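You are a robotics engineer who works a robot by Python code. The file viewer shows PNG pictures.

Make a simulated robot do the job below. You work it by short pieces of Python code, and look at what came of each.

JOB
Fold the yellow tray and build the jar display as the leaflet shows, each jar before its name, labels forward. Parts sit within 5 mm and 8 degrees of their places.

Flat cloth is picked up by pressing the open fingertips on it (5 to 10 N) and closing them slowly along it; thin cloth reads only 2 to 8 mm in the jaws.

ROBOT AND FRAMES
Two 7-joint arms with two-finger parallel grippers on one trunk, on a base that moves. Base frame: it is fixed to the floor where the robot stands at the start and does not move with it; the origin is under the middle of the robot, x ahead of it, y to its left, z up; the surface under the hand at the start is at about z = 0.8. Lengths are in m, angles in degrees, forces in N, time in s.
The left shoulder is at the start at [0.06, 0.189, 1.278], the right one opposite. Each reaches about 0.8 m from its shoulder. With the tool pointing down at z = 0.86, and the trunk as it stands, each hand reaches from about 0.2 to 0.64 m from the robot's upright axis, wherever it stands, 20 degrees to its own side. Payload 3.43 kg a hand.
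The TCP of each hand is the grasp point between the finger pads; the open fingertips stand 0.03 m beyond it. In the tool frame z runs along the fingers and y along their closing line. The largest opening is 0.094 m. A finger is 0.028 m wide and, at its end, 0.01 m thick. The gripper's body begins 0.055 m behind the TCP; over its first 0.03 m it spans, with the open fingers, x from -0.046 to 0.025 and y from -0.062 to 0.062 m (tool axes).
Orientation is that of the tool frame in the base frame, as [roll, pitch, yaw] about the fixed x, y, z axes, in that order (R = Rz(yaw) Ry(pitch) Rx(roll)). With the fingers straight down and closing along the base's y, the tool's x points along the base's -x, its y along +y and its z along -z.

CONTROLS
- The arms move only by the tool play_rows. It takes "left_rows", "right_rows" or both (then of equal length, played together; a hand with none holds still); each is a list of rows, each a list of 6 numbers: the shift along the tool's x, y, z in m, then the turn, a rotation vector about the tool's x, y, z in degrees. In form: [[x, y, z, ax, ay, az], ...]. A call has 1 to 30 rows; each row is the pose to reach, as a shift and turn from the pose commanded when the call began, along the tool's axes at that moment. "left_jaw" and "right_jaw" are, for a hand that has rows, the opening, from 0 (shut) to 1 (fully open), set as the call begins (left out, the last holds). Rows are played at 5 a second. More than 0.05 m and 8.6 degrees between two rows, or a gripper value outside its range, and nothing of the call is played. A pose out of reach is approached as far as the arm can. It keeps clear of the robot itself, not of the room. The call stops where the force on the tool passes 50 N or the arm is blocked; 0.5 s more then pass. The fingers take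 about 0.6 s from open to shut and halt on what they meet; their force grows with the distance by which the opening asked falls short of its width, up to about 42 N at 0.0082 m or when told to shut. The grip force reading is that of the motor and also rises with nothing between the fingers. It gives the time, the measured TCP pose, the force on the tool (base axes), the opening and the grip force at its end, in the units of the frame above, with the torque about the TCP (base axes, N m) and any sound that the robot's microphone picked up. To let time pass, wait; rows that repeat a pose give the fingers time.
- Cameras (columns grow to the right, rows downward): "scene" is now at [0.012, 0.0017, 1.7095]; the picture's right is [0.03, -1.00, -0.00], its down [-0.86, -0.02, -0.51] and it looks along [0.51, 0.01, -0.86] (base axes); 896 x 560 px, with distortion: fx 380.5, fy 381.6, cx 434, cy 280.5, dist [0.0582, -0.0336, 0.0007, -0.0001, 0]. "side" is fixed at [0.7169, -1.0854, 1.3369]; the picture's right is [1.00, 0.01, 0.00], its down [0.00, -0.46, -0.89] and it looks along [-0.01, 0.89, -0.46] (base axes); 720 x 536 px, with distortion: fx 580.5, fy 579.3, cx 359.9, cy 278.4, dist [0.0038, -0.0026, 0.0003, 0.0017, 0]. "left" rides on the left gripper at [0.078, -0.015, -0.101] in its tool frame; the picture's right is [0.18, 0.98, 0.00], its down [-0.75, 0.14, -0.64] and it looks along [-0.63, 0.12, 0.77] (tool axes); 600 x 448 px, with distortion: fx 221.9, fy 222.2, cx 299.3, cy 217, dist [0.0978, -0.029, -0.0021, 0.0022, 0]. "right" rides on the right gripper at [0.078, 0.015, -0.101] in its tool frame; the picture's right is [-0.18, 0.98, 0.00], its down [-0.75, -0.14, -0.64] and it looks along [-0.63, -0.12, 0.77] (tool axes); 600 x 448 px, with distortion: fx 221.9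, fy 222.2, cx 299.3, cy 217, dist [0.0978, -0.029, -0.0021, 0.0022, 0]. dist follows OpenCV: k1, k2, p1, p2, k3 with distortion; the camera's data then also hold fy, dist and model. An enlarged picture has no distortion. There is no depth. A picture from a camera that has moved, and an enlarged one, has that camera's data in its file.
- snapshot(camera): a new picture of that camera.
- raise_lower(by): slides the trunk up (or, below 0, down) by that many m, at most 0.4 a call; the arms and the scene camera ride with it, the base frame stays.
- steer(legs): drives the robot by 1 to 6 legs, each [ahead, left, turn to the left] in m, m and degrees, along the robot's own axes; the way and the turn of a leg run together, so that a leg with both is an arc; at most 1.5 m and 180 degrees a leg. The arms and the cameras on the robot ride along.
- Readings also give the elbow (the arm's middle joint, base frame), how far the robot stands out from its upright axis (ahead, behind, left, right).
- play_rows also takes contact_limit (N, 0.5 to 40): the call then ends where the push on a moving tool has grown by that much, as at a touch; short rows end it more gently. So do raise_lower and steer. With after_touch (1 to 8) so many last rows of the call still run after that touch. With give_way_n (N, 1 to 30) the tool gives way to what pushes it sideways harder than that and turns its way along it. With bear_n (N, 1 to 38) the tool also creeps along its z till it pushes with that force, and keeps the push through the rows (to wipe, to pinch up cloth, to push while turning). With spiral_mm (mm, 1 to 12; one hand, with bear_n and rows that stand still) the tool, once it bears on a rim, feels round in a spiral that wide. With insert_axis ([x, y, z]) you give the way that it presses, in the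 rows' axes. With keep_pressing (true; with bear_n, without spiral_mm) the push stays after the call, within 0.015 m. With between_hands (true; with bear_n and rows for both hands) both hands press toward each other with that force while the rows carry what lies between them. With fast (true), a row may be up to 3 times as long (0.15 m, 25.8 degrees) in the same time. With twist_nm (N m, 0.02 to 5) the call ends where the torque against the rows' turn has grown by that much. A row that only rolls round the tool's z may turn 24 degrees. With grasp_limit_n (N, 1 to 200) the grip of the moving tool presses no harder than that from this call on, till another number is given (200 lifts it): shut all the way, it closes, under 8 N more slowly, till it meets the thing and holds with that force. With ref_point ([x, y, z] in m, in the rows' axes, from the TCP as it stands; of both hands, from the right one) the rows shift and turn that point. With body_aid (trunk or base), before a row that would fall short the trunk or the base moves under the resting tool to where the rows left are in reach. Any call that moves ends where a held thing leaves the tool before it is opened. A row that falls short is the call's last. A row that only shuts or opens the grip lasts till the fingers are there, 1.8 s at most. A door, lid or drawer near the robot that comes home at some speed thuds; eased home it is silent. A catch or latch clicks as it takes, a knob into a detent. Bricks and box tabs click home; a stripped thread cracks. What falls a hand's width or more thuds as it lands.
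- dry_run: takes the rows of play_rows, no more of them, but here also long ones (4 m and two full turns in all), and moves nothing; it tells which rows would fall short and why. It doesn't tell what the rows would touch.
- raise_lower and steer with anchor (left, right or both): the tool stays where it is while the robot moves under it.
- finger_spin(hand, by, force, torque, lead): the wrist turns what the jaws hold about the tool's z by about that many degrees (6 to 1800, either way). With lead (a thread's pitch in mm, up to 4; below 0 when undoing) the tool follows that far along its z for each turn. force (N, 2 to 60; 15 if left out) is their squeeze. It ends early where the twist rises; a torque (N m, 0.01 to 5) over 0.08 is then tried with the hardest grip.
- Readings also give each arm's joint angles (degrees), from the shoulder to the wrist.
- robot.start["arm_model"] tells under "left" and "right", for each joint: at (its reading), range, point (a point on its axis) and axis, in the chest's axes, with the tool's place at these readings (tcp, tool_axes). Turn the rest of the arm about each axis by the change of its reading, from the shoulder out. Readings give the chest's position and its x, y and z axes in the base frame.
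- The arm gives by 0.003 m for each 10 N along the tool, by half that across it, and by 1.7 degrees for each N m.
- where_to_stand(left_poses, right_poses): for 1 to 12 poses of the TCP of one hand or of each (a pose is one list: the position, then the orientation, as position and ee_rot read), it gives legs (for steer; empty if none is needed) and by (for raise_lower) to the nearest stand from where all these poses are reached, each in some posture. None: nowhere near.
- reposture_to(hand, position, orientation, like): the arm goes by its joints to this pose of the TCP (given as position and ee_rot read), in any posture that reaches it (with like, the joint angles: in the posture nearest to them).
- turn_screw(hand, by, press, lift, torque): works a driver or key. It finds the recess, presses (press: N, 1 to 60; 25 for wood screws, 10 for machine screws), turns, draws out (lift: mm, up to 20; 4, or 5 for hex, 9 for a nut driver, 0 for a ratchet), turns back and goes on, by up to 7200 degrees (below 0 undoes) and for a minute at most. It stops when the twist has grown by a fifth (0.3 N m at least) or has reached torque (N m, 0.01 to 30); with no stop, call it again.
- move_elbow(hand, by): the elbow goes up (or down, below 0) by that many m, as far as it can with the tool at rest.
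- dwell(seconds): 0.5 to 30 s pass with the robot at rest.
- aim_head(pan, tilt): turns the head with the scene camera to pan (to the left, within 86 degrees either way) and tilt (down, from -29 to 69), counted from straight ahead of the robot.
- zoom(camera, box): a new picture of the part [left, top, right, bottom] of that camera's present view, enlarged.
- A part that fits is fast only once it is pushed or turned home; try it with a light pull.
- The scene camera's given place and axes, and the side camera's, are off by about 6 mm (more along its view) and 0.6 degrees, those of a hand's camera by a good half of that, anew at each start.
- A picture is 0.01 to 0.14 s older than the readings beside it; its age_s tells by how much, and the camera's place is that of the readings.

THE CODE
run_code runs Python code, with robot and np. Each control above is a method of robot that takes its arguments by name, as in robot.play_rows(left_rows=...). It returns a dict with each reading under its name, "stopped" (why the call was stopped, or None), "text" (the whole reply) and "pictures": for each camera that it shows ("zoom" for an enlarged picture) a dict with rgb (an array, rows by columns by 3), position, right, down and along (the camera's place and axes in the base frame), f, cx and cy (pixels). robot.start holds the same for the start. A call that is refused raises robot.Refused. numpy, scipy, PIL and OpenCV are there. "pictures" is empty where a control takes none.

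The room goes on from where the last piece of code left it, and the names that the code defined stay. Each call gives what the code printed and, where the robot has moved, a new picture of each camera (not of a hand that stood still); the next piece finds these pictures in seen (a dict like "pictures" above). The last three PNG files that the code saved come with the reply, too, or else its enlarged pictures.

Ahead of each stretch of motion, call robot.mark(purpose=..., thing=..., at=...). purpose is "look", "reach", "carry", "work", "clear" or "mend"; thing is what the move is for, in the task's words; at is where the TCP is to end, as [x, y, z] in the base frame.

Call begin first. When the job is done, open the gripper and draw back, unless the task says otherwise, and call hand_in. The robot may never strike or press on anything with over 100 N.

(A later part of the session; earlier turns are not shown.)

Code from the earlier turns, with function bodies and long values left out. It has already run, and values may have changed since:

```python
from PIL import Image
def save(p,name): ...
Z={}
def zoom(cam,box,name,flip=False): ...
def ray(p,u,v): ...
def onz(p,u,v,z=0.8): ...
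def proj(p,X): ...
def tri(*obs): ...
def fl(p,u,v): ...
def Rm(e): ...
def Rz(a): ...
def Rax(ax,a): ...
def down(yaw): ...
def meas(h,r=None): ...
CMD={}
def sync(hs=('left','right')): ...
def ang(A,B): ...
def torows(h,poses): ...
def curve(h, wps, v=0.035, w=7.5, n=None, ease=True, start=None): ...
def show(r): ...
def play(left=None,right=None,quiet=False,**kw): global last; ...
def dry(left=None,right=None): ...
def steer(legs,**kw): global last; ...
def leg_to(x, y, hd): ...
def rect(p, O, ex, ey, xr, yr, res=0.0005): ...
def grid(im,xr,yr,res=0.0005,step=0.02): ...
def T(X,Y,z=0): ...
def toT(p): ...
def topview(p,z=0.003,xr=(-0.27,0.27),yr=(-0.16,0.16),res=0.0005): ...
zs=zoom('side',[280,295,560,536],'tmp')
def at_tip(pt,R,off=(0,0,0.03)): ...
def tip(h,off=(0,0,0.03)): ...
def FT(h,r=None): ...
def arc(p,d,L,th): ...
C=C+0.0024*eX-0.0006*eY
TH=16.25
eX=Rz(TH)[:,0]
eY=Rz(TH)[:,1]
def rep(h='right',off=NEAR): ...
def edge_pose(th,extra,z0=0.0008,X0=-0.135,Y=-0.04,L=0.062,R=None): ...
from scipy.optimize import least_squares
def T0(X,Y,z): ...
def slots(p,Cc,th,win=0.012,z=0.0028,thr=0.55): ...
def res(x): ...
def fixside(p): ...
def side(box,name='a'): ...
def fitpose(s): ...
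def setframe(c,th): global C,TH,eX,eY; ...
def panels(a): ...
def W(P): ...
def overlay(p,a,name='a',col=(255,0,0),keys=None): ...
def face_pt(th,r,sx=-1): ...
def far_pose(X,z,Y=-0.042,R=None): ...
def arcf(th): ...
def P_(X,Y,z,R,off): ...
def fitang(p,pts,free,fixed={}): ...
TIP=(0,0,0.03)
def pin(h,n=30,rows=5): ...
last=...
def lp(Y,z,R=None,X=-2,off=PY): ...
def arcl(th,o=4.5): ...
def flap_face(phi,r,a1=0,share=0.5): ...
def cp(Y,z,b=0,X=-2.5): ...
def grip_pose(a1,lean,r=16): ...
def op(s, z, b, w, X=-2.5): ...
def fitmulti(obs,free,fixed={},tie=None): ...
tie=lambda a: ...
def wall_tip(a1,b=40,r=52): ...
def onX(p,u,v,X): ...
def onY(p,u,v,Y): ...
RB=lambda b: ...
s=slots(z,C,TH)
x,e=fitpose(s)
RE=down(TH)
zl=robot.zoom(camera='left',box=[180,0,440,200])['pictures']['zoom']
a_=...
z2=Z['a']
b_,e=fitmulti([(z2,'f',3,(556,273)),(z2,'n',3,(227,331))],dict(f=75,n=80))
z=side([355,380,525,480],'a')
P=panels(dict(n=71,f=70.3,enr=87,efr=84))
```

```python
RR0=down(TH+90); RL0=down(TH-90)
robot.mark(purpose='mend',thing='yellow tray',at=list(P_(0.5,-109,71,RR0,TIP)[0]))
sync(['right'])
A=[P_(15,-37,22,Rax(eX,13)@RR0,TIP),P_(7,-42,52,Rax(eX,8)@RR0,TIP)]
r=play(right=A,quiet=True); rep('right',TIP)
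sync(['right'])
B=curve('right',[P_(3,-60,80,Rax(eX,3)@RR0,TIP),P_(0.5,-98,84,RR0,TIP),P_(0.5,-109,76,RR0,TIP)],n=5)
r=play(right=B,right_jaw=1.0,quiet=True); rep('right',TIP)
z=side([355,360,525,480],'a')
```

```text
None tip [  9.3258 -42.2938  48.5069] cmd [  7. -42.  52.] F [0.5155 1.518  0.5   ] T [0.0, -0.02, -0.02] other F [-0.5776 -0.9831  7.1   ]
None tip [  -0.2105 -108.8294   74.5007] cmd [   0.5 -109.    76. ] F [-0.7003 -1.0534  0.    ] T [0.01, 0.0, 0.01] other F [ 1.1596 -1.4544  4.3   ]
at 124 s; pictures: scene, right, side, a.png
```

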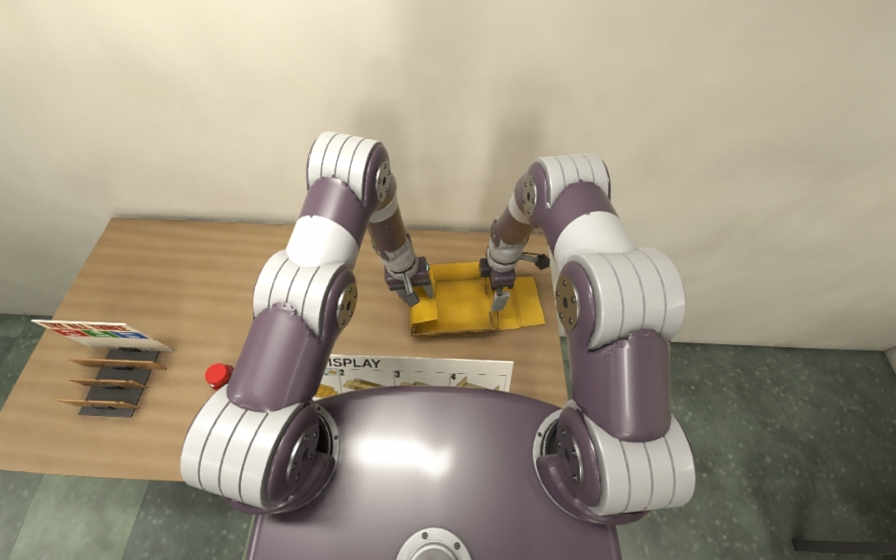

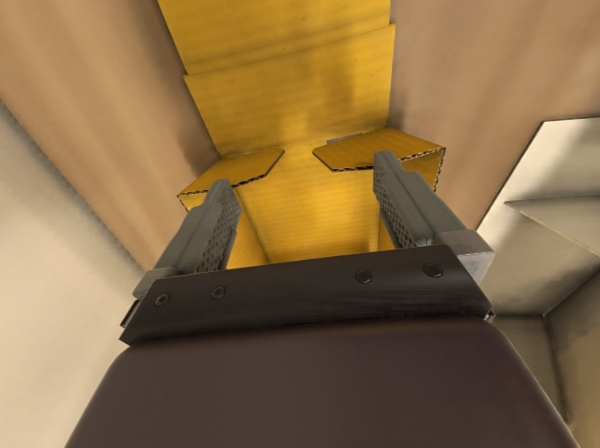

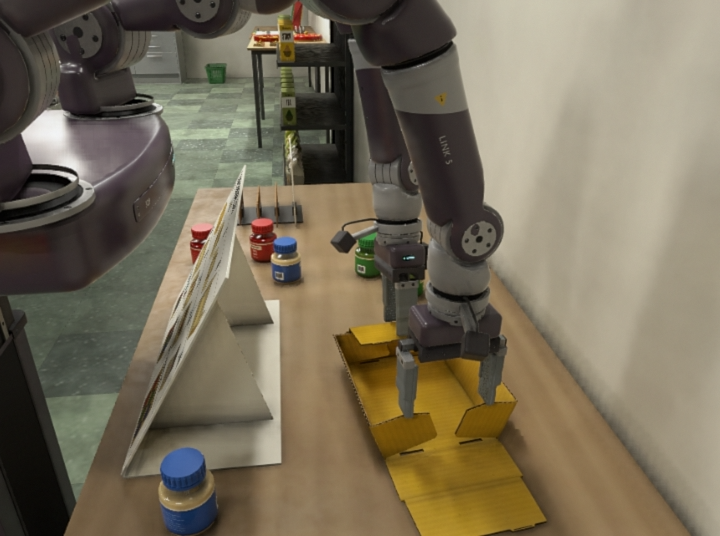

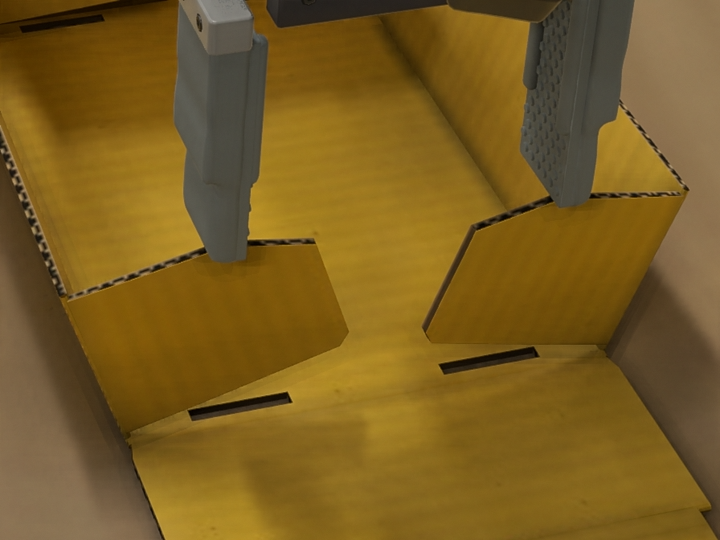

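```python
rows=[P_(0.5,-109,z_,RR0,TIP) for z_ in (73,71,69.5,68,68,68)]
r=play(right=rows,quiet=True); rep('right',TIP)
sync(['left'])
IN=(0,-0.0267,0.03); OUT=(0,0.0267,0.03)
def ip(s,z,b,w=53.4,X=0): return P_(X,s,z,Rax(eX,-b)@RE,(0,-w/2000,0.03))
print(tip('left',IN),tip('left',OUT))
rows=[ip(54,81.5,17,X=1),ip(57,82.5,23,X=1),ip(61,84,28,X=1),ip(65,85.5,32,X=1),ip(68,87,36,X=1)]
robot.mark(purpose='mend',thing='yellow tray',at=list(rows[-1][0]))
r=play(rows,quiet=True,contact_limit=15); rep('left',IN); print(tip('left',OUT))
z=side([320,290,440,380],'a'); zoom('scene',[390,255,450,345],'c')
```

```text
None tip [  -0.2647 -108.5137   71.6001] cmd [   0.5 -109.    68. ] F [-2.9734 -1.1827  8.52  ] T [-0.03, -0.13, -0.04] other F [ 1.8438 -0.8422  4.86  ]
[-0.1876 54.5357 76.6139] [ -0.2791 106.9005  66.1506]
None tip [-0.2634 69.7028 88.3182] cmd [ 1. 68. 87.] F [-0.3172  1.1222  0.5   ] T [0.02, -0.03, 0.04] other F [-2.0956 -0.4676  8.1   ]
[ -0.2905 113.0683  57.1575]
at 128 s; pictures: scene, right, left, side, a.png, c.png
```

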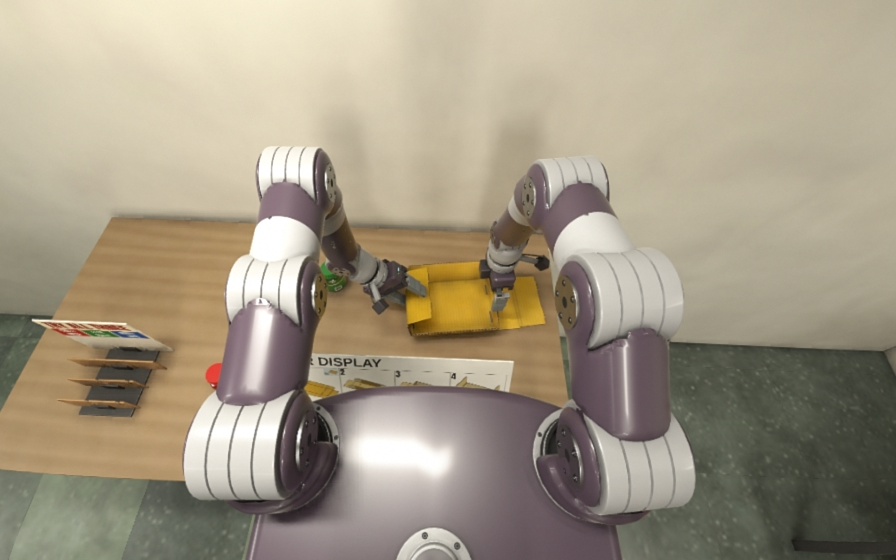

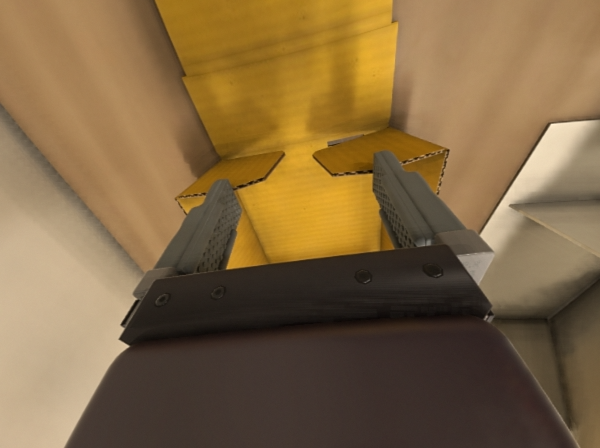

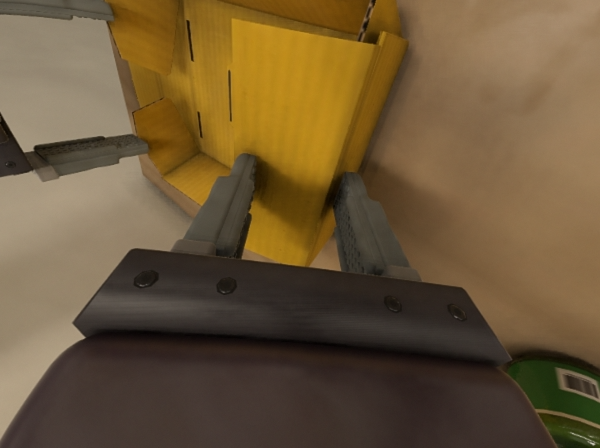

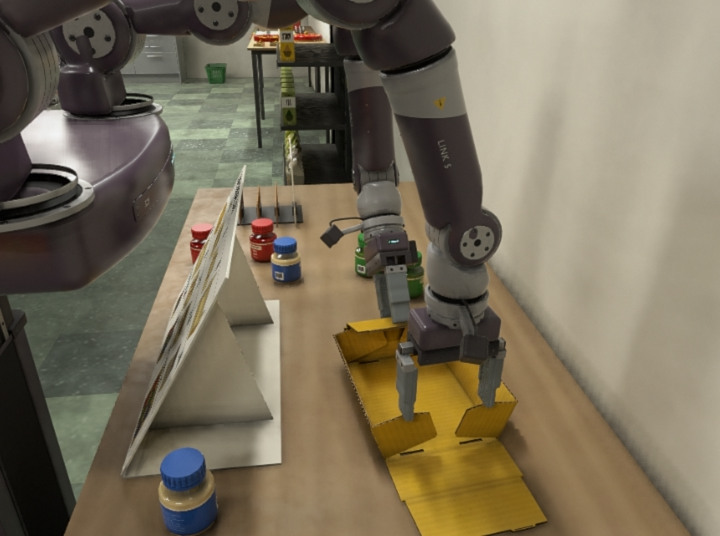

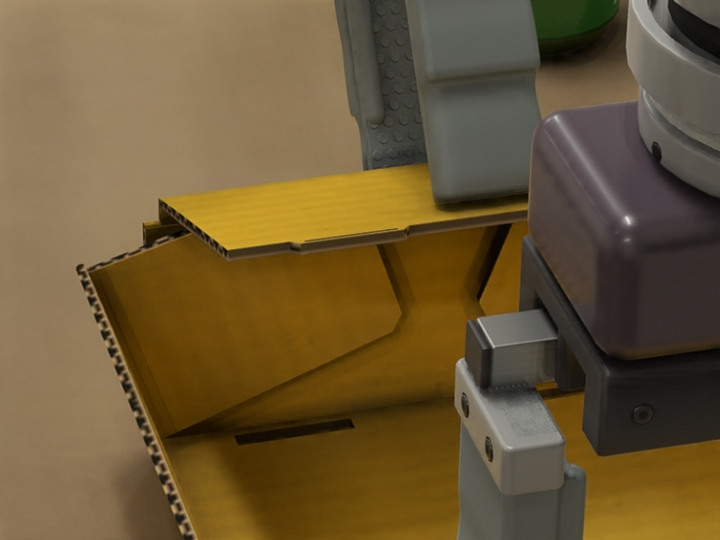

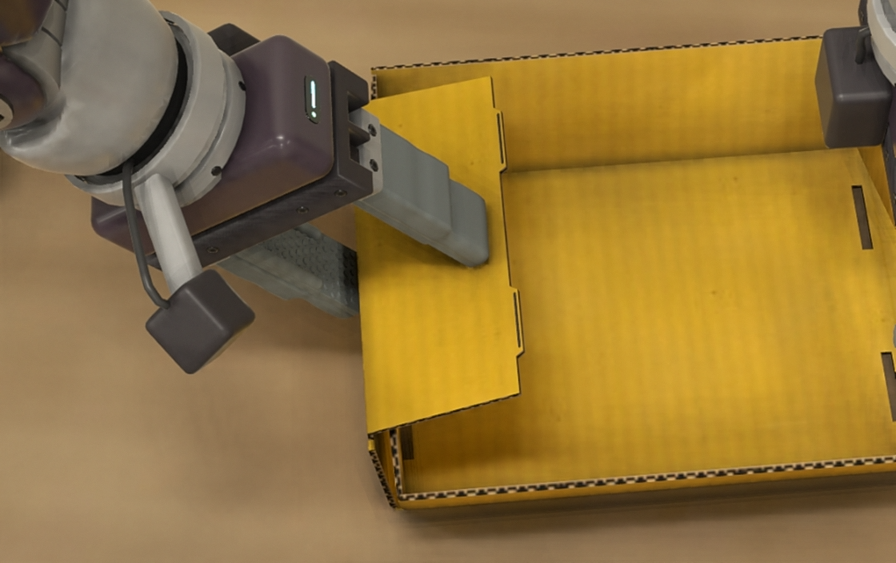

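```python
robot.mark(purpose='work',thing='yellow tray',at=list(P_(0.5,-108,60,RR0,TIP)[0]))
r=play(right=[P_(0.5,-109,66,RR0,TIP)],quiet=True)
for w,z_ in ((80,62.8),(66,59),(55,55.3)):
    r=play(right=[P_(0.5,-108.5,z_,RR0,TIP)]*2,right_jaw=w/94,quiet=True); rep('right',TIP); print(r['right_opening'],r['right_finger_force'])
    if r['stopped'] or FT('right')[2]>28: break
z=side([320,280,540,480],'a'); overlay(z,dict(n=88,f=88,enr=87,efr=84),'a',keys=['enr','efr','n','f']); zoom('scene',[390,255,530,345],'c')
```

```text
None tip [   0.8657 -108.6615   67.5008] cmd [   0.5 -108.5   62.8] F [-2.8123 -2.3454 16.2   ] T [-0.04, -0.23, -0.17] other F [0.1571 0.5791 0.9   ]
0.0797 0.1
None tip [   1.4801 -108.0806   64.9017] cmd [   0.5 -108.5   59. ] F [-2.7173 -1.2315 15.4   ] T [-0.03, -0.11, -0.06] other F [ 1.0078  0.6591 -0.4   ]
0.0646 0.1
None tip [   2.0323 -108.2133   63.5002] cmd [   0.5 -108.5   55.3] F [-4.129  -1.4701 20.6   ] T [-0.09, -0.16, -0.07] other F [ 0.823   1.1237 -0.3   ]
0.0535 0.0
at 130 s; pictures: scene, right, side, a.png, c.png
```

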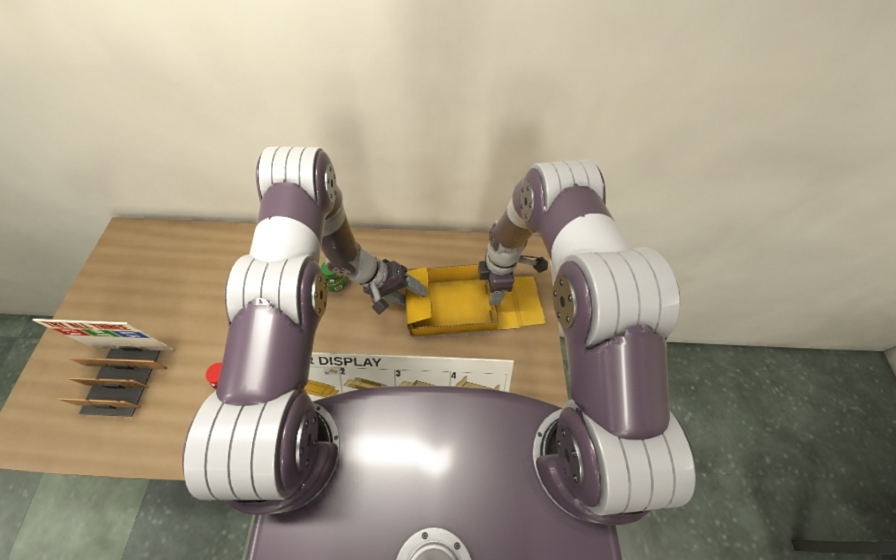

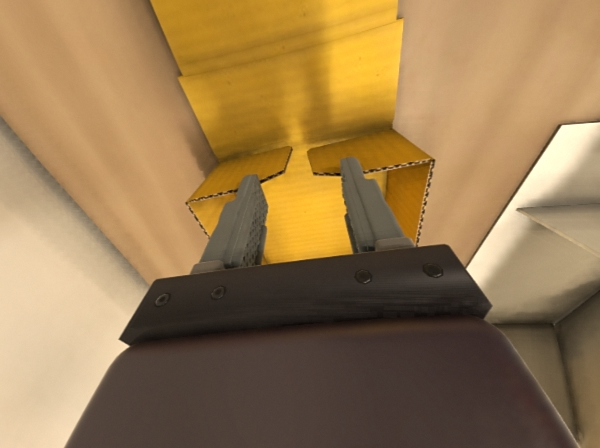

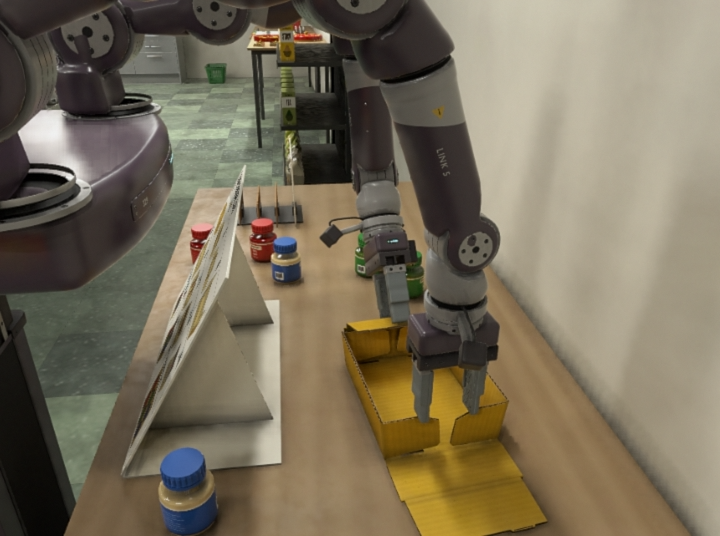

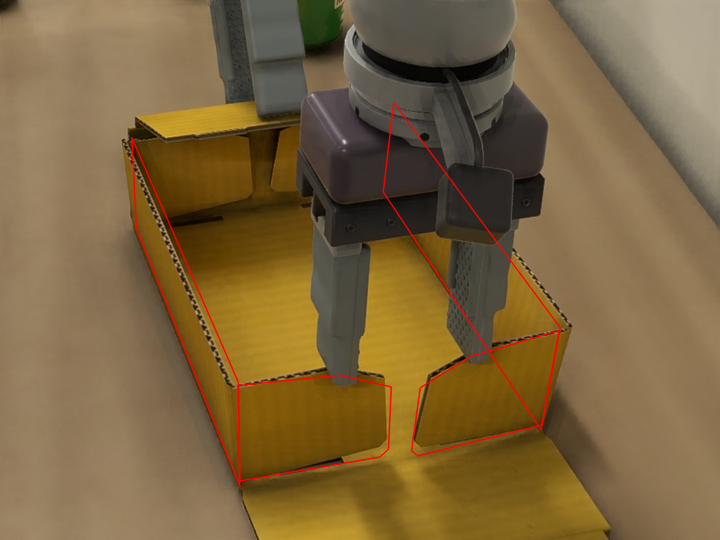

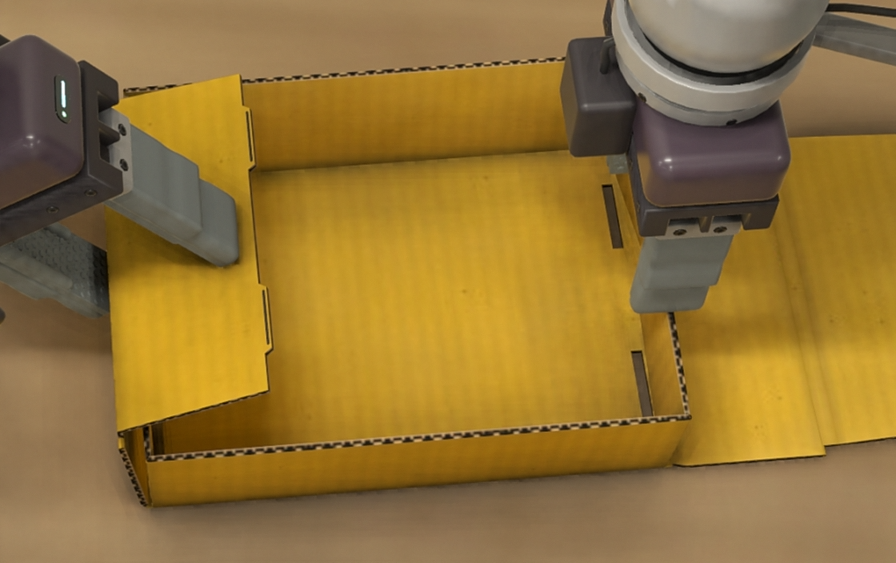

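```python
z=Z['a']; print(fitmulti([(z,'f',3,(568,326)),(z,'n',3,(233,387))],dict(f=82,n=84)))
r=play(right=[P_(-0.5,-108.5,52.6,RR0,TIP)]*2,right_jaw=41/94,quiet=True); rep('right',TIP); print(r['right_opening'],r['right_finger_force'])
z=side([320,280,540,480],'a'); overlay(z,dict(n=89,f=89,enr=87,efr=84),'a',keys=['enr','efr','n','f']); zoom('scene',[390,255,530,345],'c')
side([330,300,430,375],'b')
```

```text
({'f': np.float64(84.0), 'n': np.float64(85.5)}, array([ 0. ,  0. , -0.4, -1.8]))
None tip [   0.8268 -105.7497   60.9008] cmd [  -0.5 -108.5   52.6] F [-0.4781 -3.2896 18.    ] T [-0.12, -0.07, -0.05] other F [ 0.3142  1.1581 -1.3   ]
0.0396 0.0
at 130 s; pictures: scene, right, side, a.png, c.png, b.png
```

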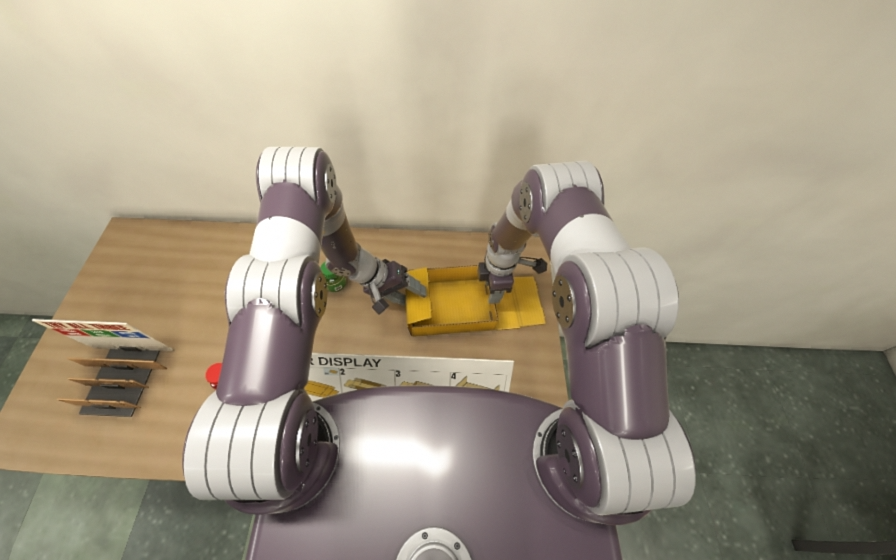

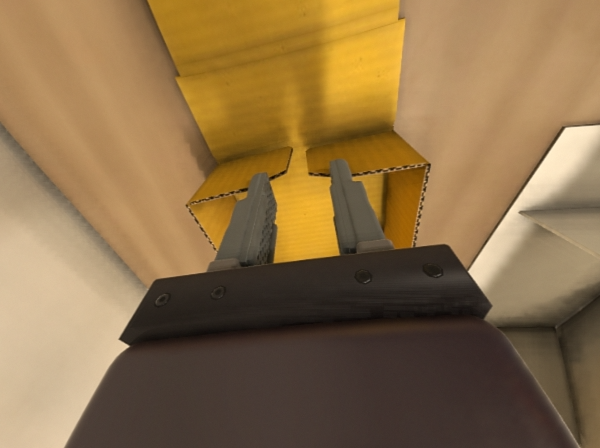

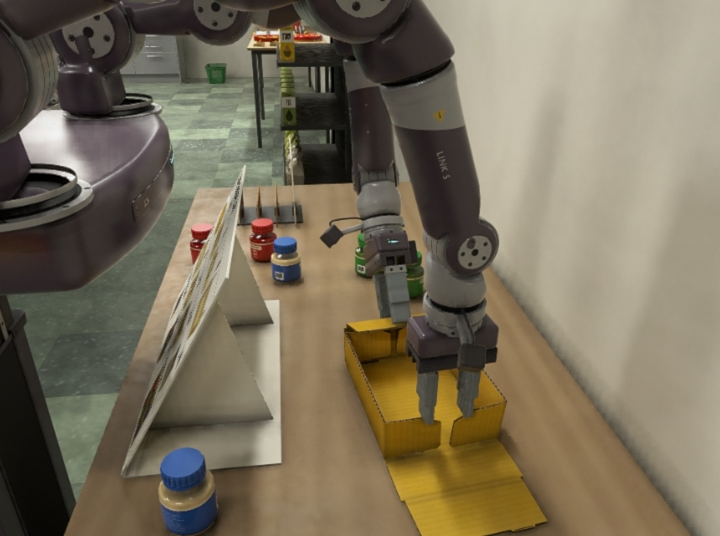

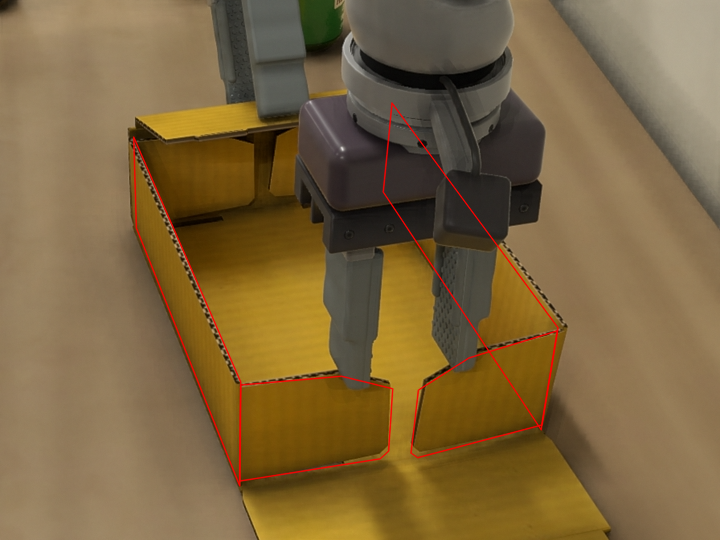

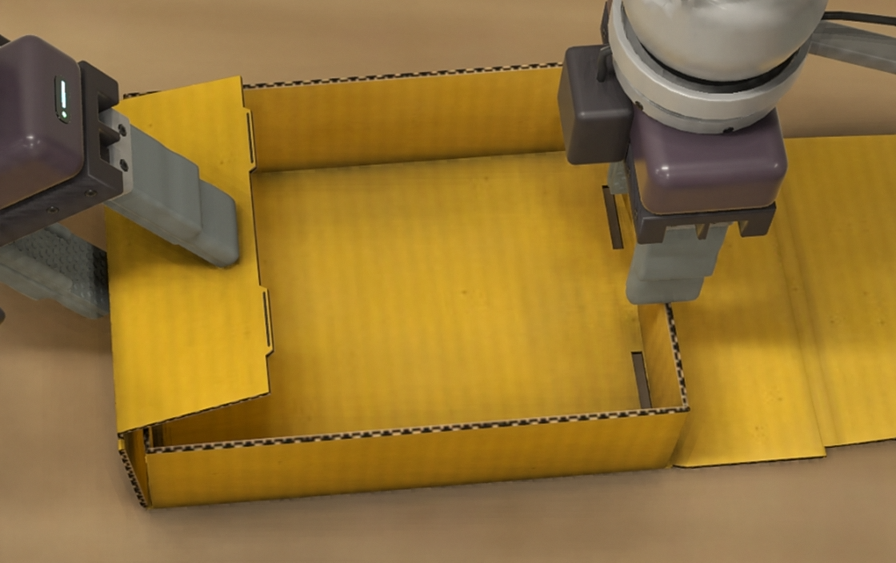

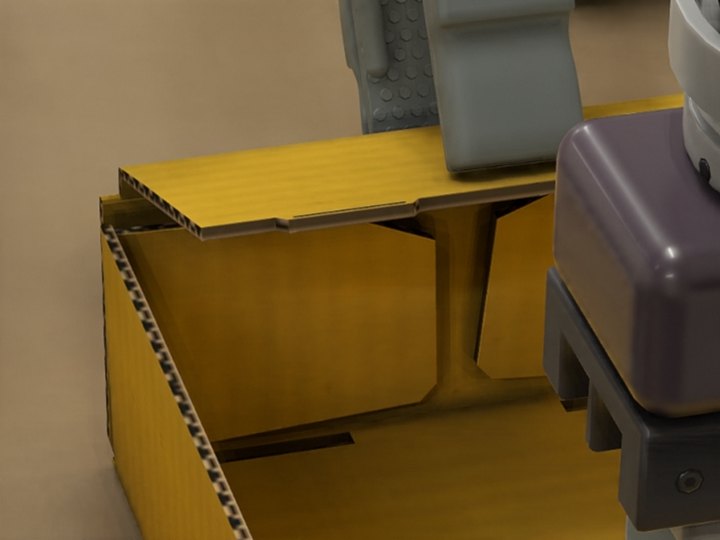

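```python
rows=[op(s_,z_,b,53.4,X=1) for s_,z_,b in ((110.5,55,29),(110,54.5,22),(110,54,15),(110,53.5,8),(110,52,1))]
robot.mark(purpose='work',thing='yellow tray',at=list(rows[-1][0]))
r=play(rows,quiet=True,contact_limit=10); rep('left',OUT); print(tip('left',IN),r['left_opening'],r['t'])
z=side([330,300,430,375],'b'); zoom('scene',[390,255,530,345],'c')
```

```text
None tip [ -2.3726 110.3297  51.4768] cmd [  1. 110.  52.] F [-0.2813  0.4908  1.5   ] T [0.0, -0.03, -0.03] other F [ 0.3075 -0.3943 16.7   ]
[-2.6287 56.9343 52.1292] 0.0536 132.6
at 133 s; pictures: scene, left, side, b.png, c.png
```

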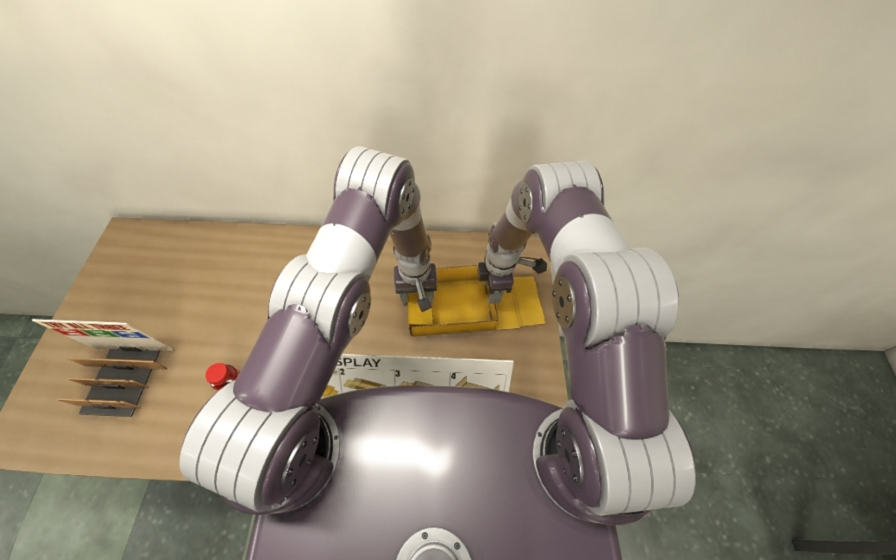

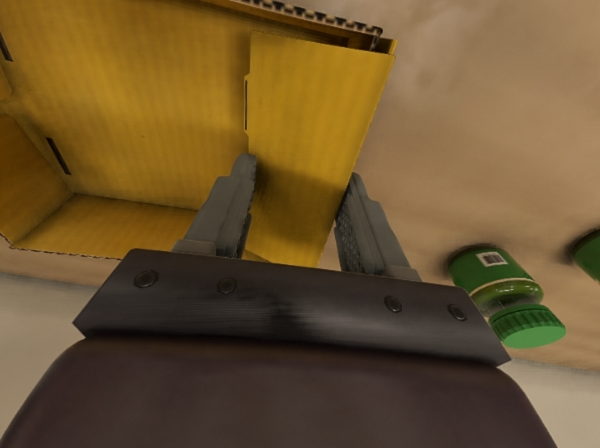

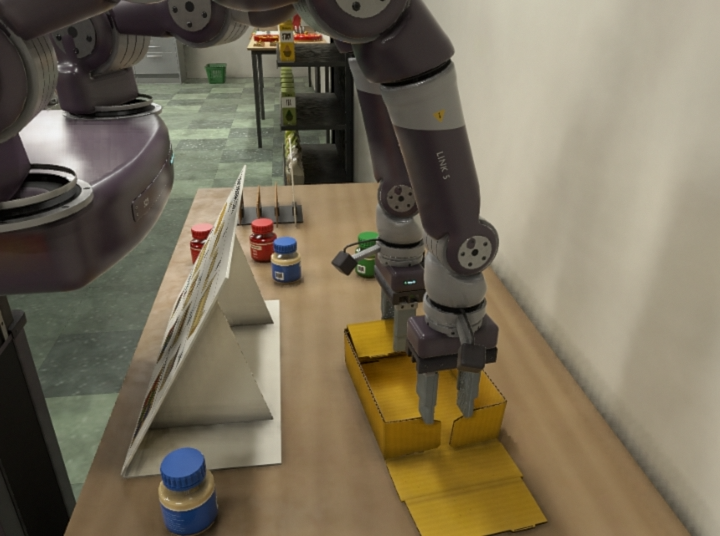

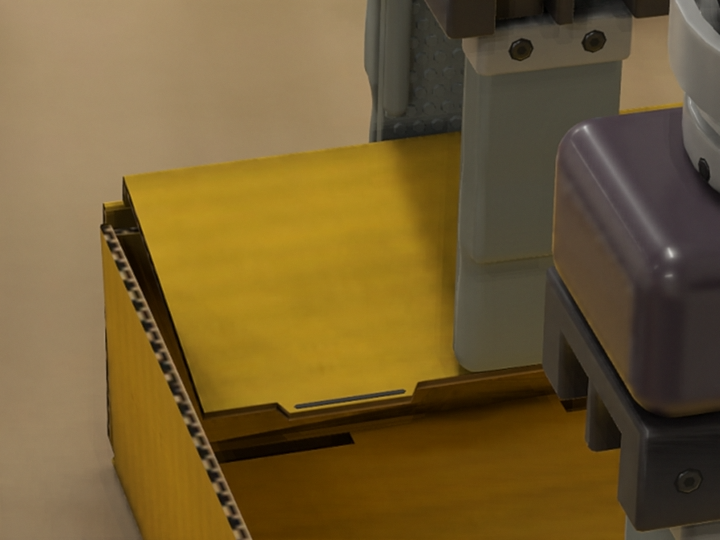

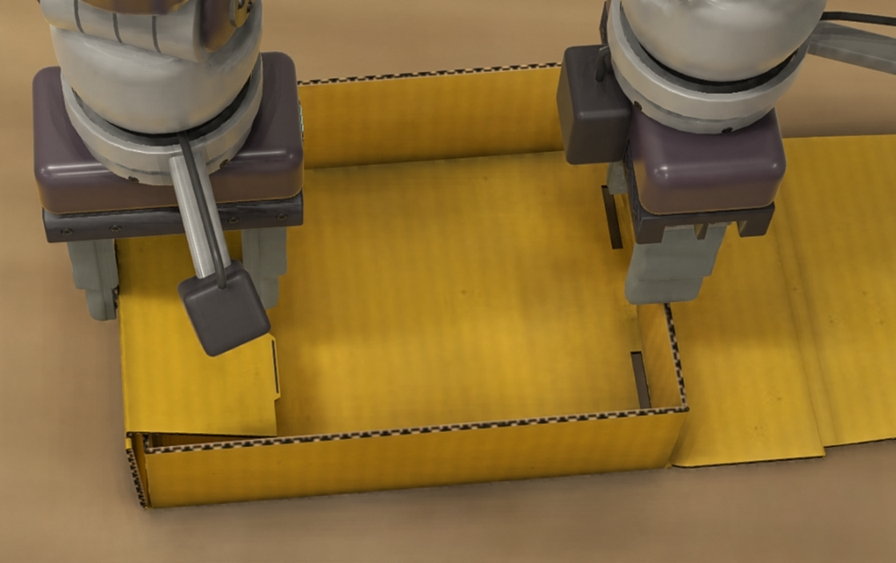

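```python
def cl(s,z,b=0): return P_(1.5,s,z,Rax(eX,-b)@RE,TIP)
robot.mark(purpose='work',thing='yellow tray',at=list(cl(105,37)[0]))
rows=[cl(84.5,49),cl(86.5,45),cl(88.5,41),cl(90.5,38.5),cl(91.5,37.5)]
r=play(rows,left_jaw=36/94,quiet=True,contact_limit=10); rep('left',TIP); print(r['left_opening'],r['left_finger_force'],r['t'])
z=side([330,300,430,375],'b'); zoom('scene',[390,255,530,345],'c')
```

```text
stopped in row 4 (left hand): the force on the tool changed by as much as was asked; the commanded pose now lies on the row's line, as far along as the tool got tip [ 0.6514 89.8948 45.0011] cmd [ 0.6514 89.8948 45.0011] F [0.3307 1.9826 2.6   ] T [0.01, -0.03, 0.01] other F [-1.497  -2.0806  5.7   ]
0.0367 2.8 134.0
at 134 s; pictures: scene, left, side, b.png, c.png
```

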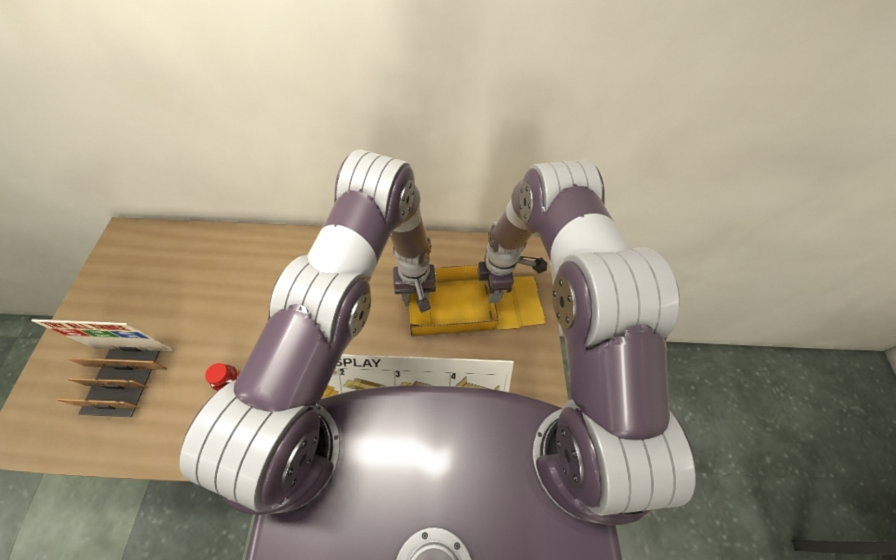

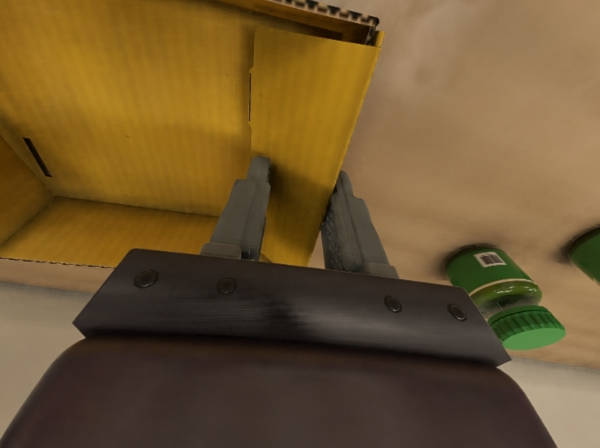

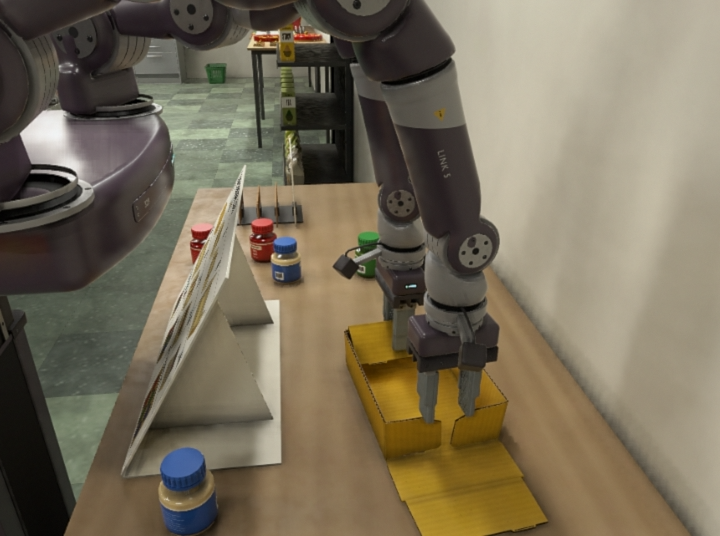

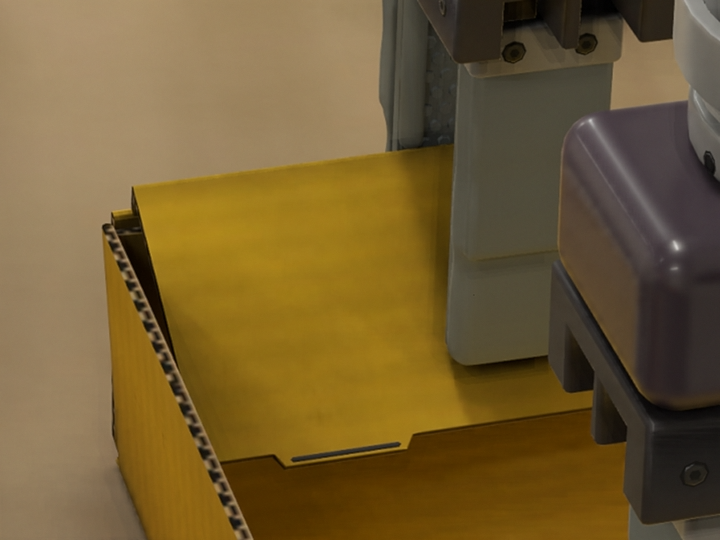

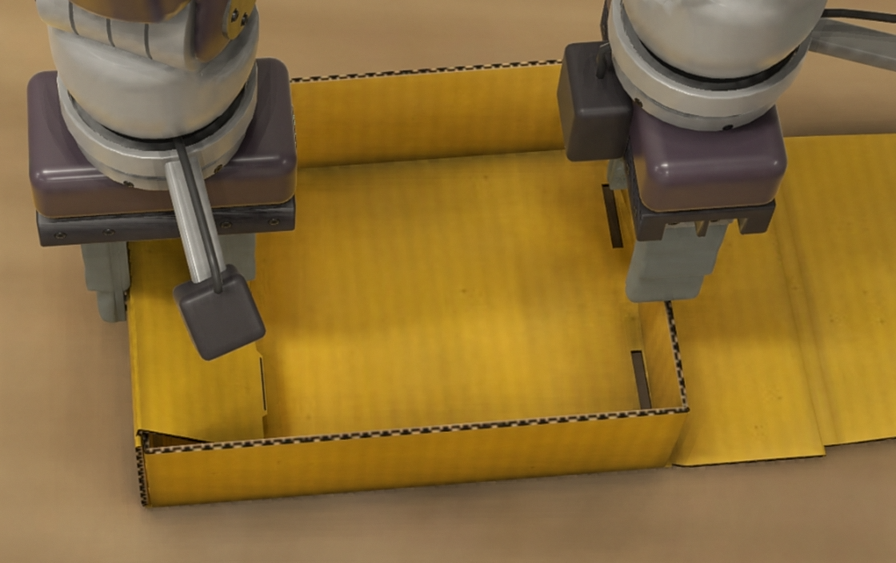

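```python
sync()
p,R=CMD['right']
r=play(right=[(p-[0,0,0.0035],R)]*2,quiet=True); rep('right',TIP)
sync(['left'])
rows=[cl(93.5,44),cl(96,41),cl(97,38.5)]
r=play(rows,quiet=True,contact_limit=12); rep('left',TIP)
if r['stopped'] is None:
    rows=[cl(99.5,38),cl(102,38),cl(104,38),cl(105.3,38)]+[cl(105.5,38)]*3
    r=play(rows,left_jaw=0.0,grasp_limit_n=15,quiet=True,contact_limit=15); rep('left',TIP); print(r['left_opening'],r['left_finger_force'],r['t'])
print(r['text'])
z=side([330,300,430,375],'b'); zoom('scene',[390,255,530,345],'c')
```

```text
None tip [   1.3694 -105.5736   60.0019] cmd [   2.037  -106.0644   55.8011] F [-0.5252 -0.79   15.2   ] T [-0.07, 0.0, -0.04] other F [0.805  1.4394 1.6   ]
None tip [ 2.6311 96.5732 39.0009] cmd [ 1.5 97.  38.5] F [-0.9359 -1.922   1.2   ] T [-0.12, 0.02, 0.01] other F [-0.7018  0.0868 14.    ]
None tip [  2.4467 103.73    38.4008] cmd [  1.5 105.5  38. ] F [ 0.7648 -2.0311  0.39  ] T [-0.3, -0.03, 0.01] other F [ 0.4956 -0.694  12.17  ]
0.0212 11.8 138.1
t: 138.1
left_position: [0.7646, -0.314, 0.8684]
left_ee_rot: [-179.6, -0.1, -164.9]
left_wrist_force: [0.7, -0.2, 0.4]
left_mean force: [1.27, -1.76, 0.39]
left_ft_torque: [-0.3, -0.03, 0.01]
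left_opening: 0.0212
left_finger_force: 11.8
left_joint angles: [-16.3, 80.3, -11.3, 99.4, 1.8, 11.3, 20.5]
left_elbow: [0.6745, -0.3011, 1.333]
right_position: [0.8194, -0.516, 0.8887]
right_ee_rot: [-179.3, -0.3, -74.9]
right_wrist_force: [1.2, -1.6, 12.5]
right_mean force: [0.66, -0.54, 12.17]
right_ft_torque: [-0.03, -0.11, 0.0]
right_opening: 0.0407
right_finger_force: 0.1
right_joint angles: [-7.6, 55.7, 33.2, 72.0, -1.3, 18.4, -87.0]
right_elbow: [0.6981, -0.553, 1.3385]
left joints allow a turn about the tool's z of: [190.0, -150.0]
trunk travel left (down, up): [-0.854, 0.136]
robot x, y, heading: [0.3316, -0.4576, 8.9]
stands out: [0.522, 0.262, 0.27, 0.267]
chest position: [0.3341, -0.4588, 1.2813]
chest axes: [[0.9872, 0.1594, -0.0015], [-0.1594, 0.9872, 0.0001], [0.0015, 0.0001, 1.0]]
head pan, tilt: [1.5, 59.6]
stops so far: 2, the hardest at 65 N
at 138 s; pictures: scene, left, side, b.png, c.png
```

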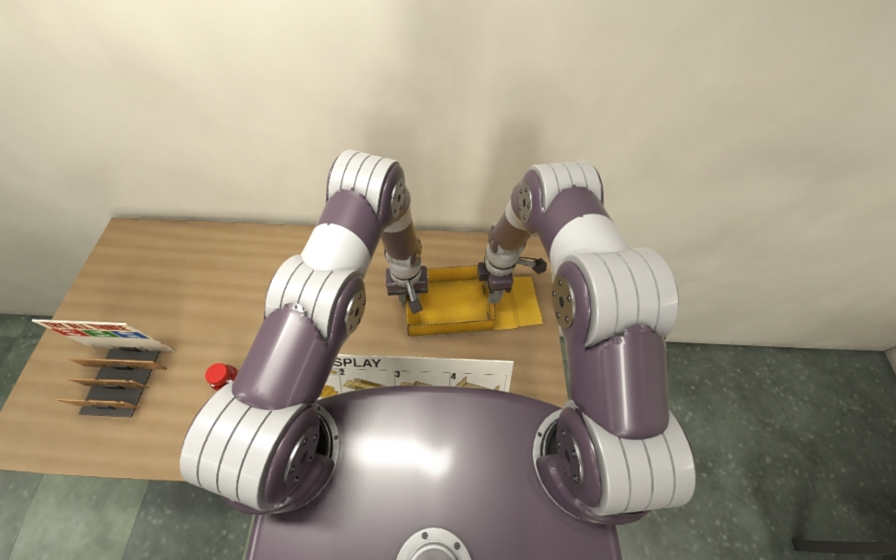

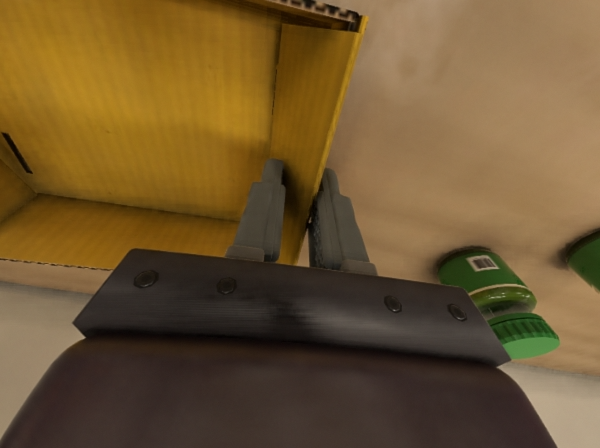

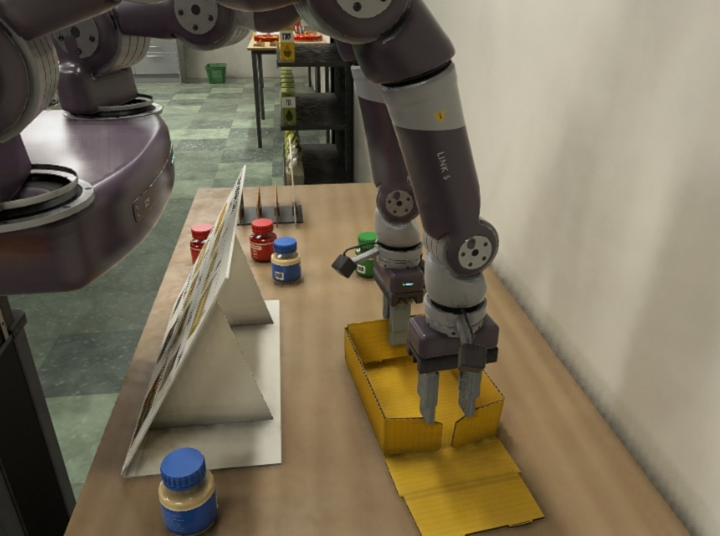

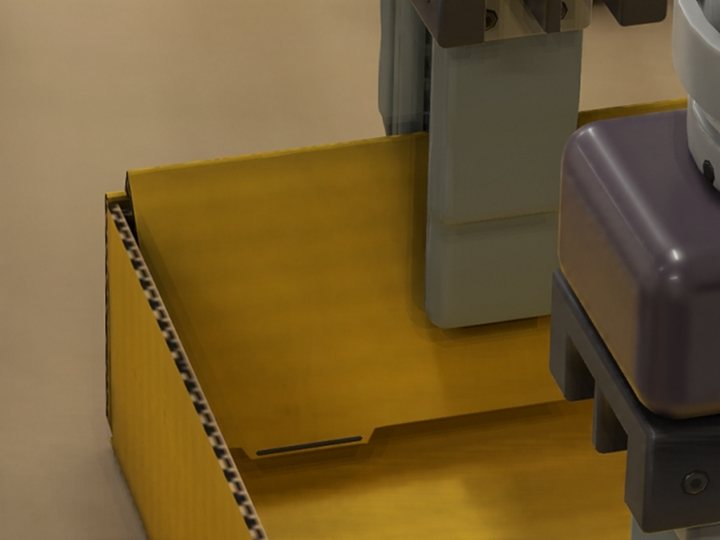

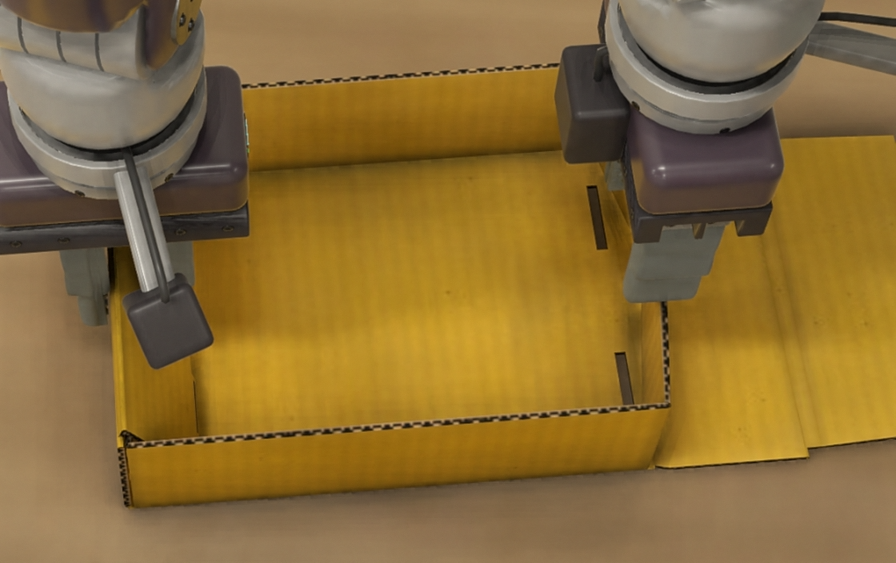

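```python
zz=side([380,400,560,536],'a'); s=slots(zz,C+0.007*eY,TH); print(s.keys())
# pose from the right end wall's corners
def fitframe(obs,a):
    P=panels(a)
    def rs(x): return np.concatenate([(proj(p,np.r_[x[:2],0.8]+Rz(x[2])@(P[k][i]+[0,0,dz]))[0]-np.array(uv))/p['f']*700 for p,k,i,dz,uv in obs])
    so=least_squares(rs,[C[0],C[1],TH]); return so.x,np.round(so.fun,1)
side([335,310,385,348],'c')
zl=robot.zoom(camera='left',box=[250,0,400,112])['pictures']['zoom']; Image.fromarray(zl['rgb']).save('d.png')
```

```text
dict_keys([])
at 138 s; pictures: a.png, c.png, d.png
```

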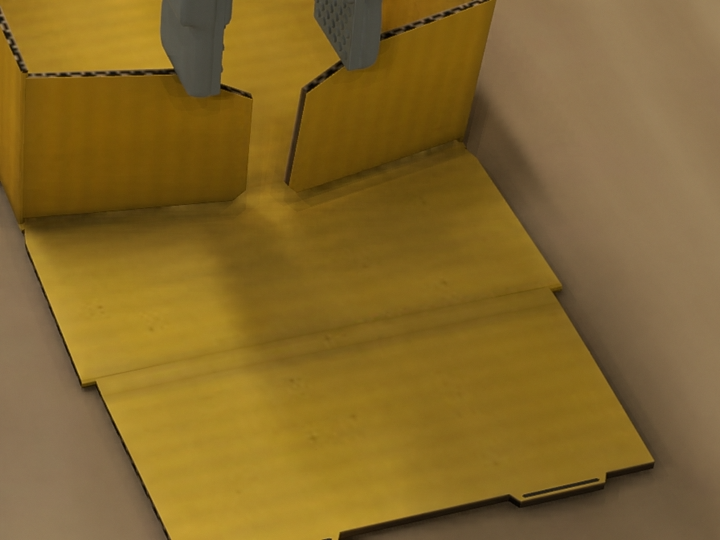

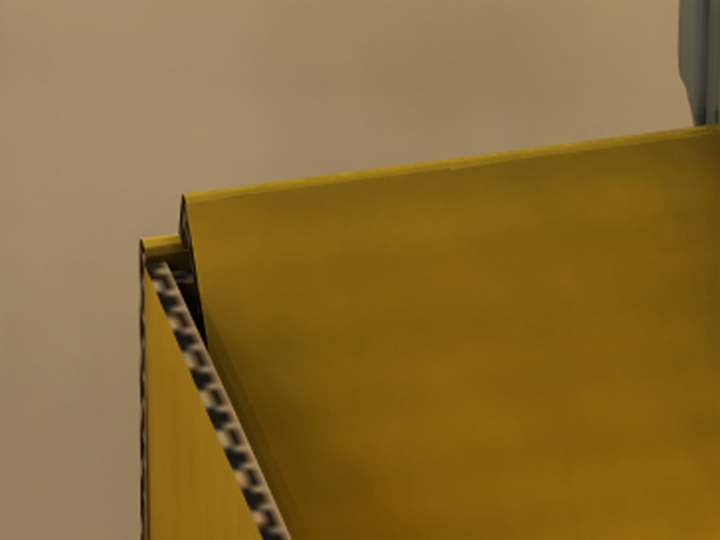

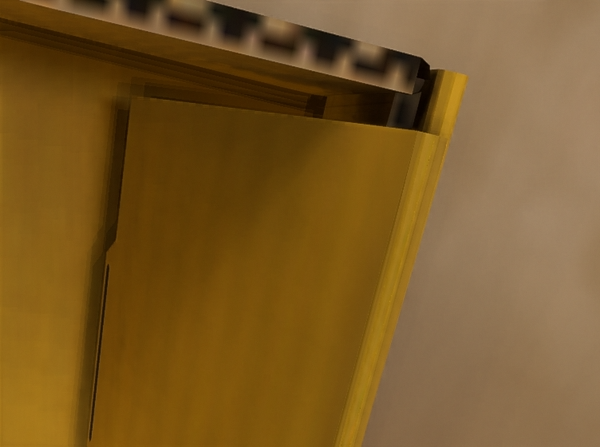

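```python
x,e=fitframe([(zz,'r1',3,0.0014,(81,383)),(zz,'r1',2,0.0014,(562,288)),(zz,'r3',2,0.0014,(654,462))],{}); print(x,e)
zs_ref=zs; 
setframe(x[:2],x[2]); RE=down(TH); RR0=down(TH+90)
zc=Z['c']; zb=Z['b']
print('flap top',toT(tri((zc,184,196),(zl,417,130))[0])*1000,tri((zc,184,196),(zl,417,130))[1], toT(onX(zc,184,196,-0.074))*1000)
print('wall top',toT(tri((zc,141,241),(zl,467,75))[0])*1000, toT(onX(zc,141,241,-0.078))*1000)
print('tab',toT(tri((zb,247,448),(zl,116,237))[0])*1000,tri((zb,247,448),(zl,116,237))[1])
print(tip('left',(0,0.0106,0.03)),tip('left',(0,-0.0106,0.03)))
```

```text
[ 0.7884 -0.4089 15.0763] [-0.2  0.2  0.5 -0.3 -0.3  0. ]
flap top [-74.2776 104.0335  72.38  ] [0.0, 0.0] [-74.     105.2257  71.6301]
wall top [-78.4259 108.3648  64.771 ] [-78.     108.7135  64.454 ]
tab [-55.1256  76.628   16.869 ] [0.0003, 0.0003]
[  1.6674 108.2427  38.3268] [ 1.6765 87.0432 38.4748]
at 138 s; pictures: none, as the robot has not moved
```

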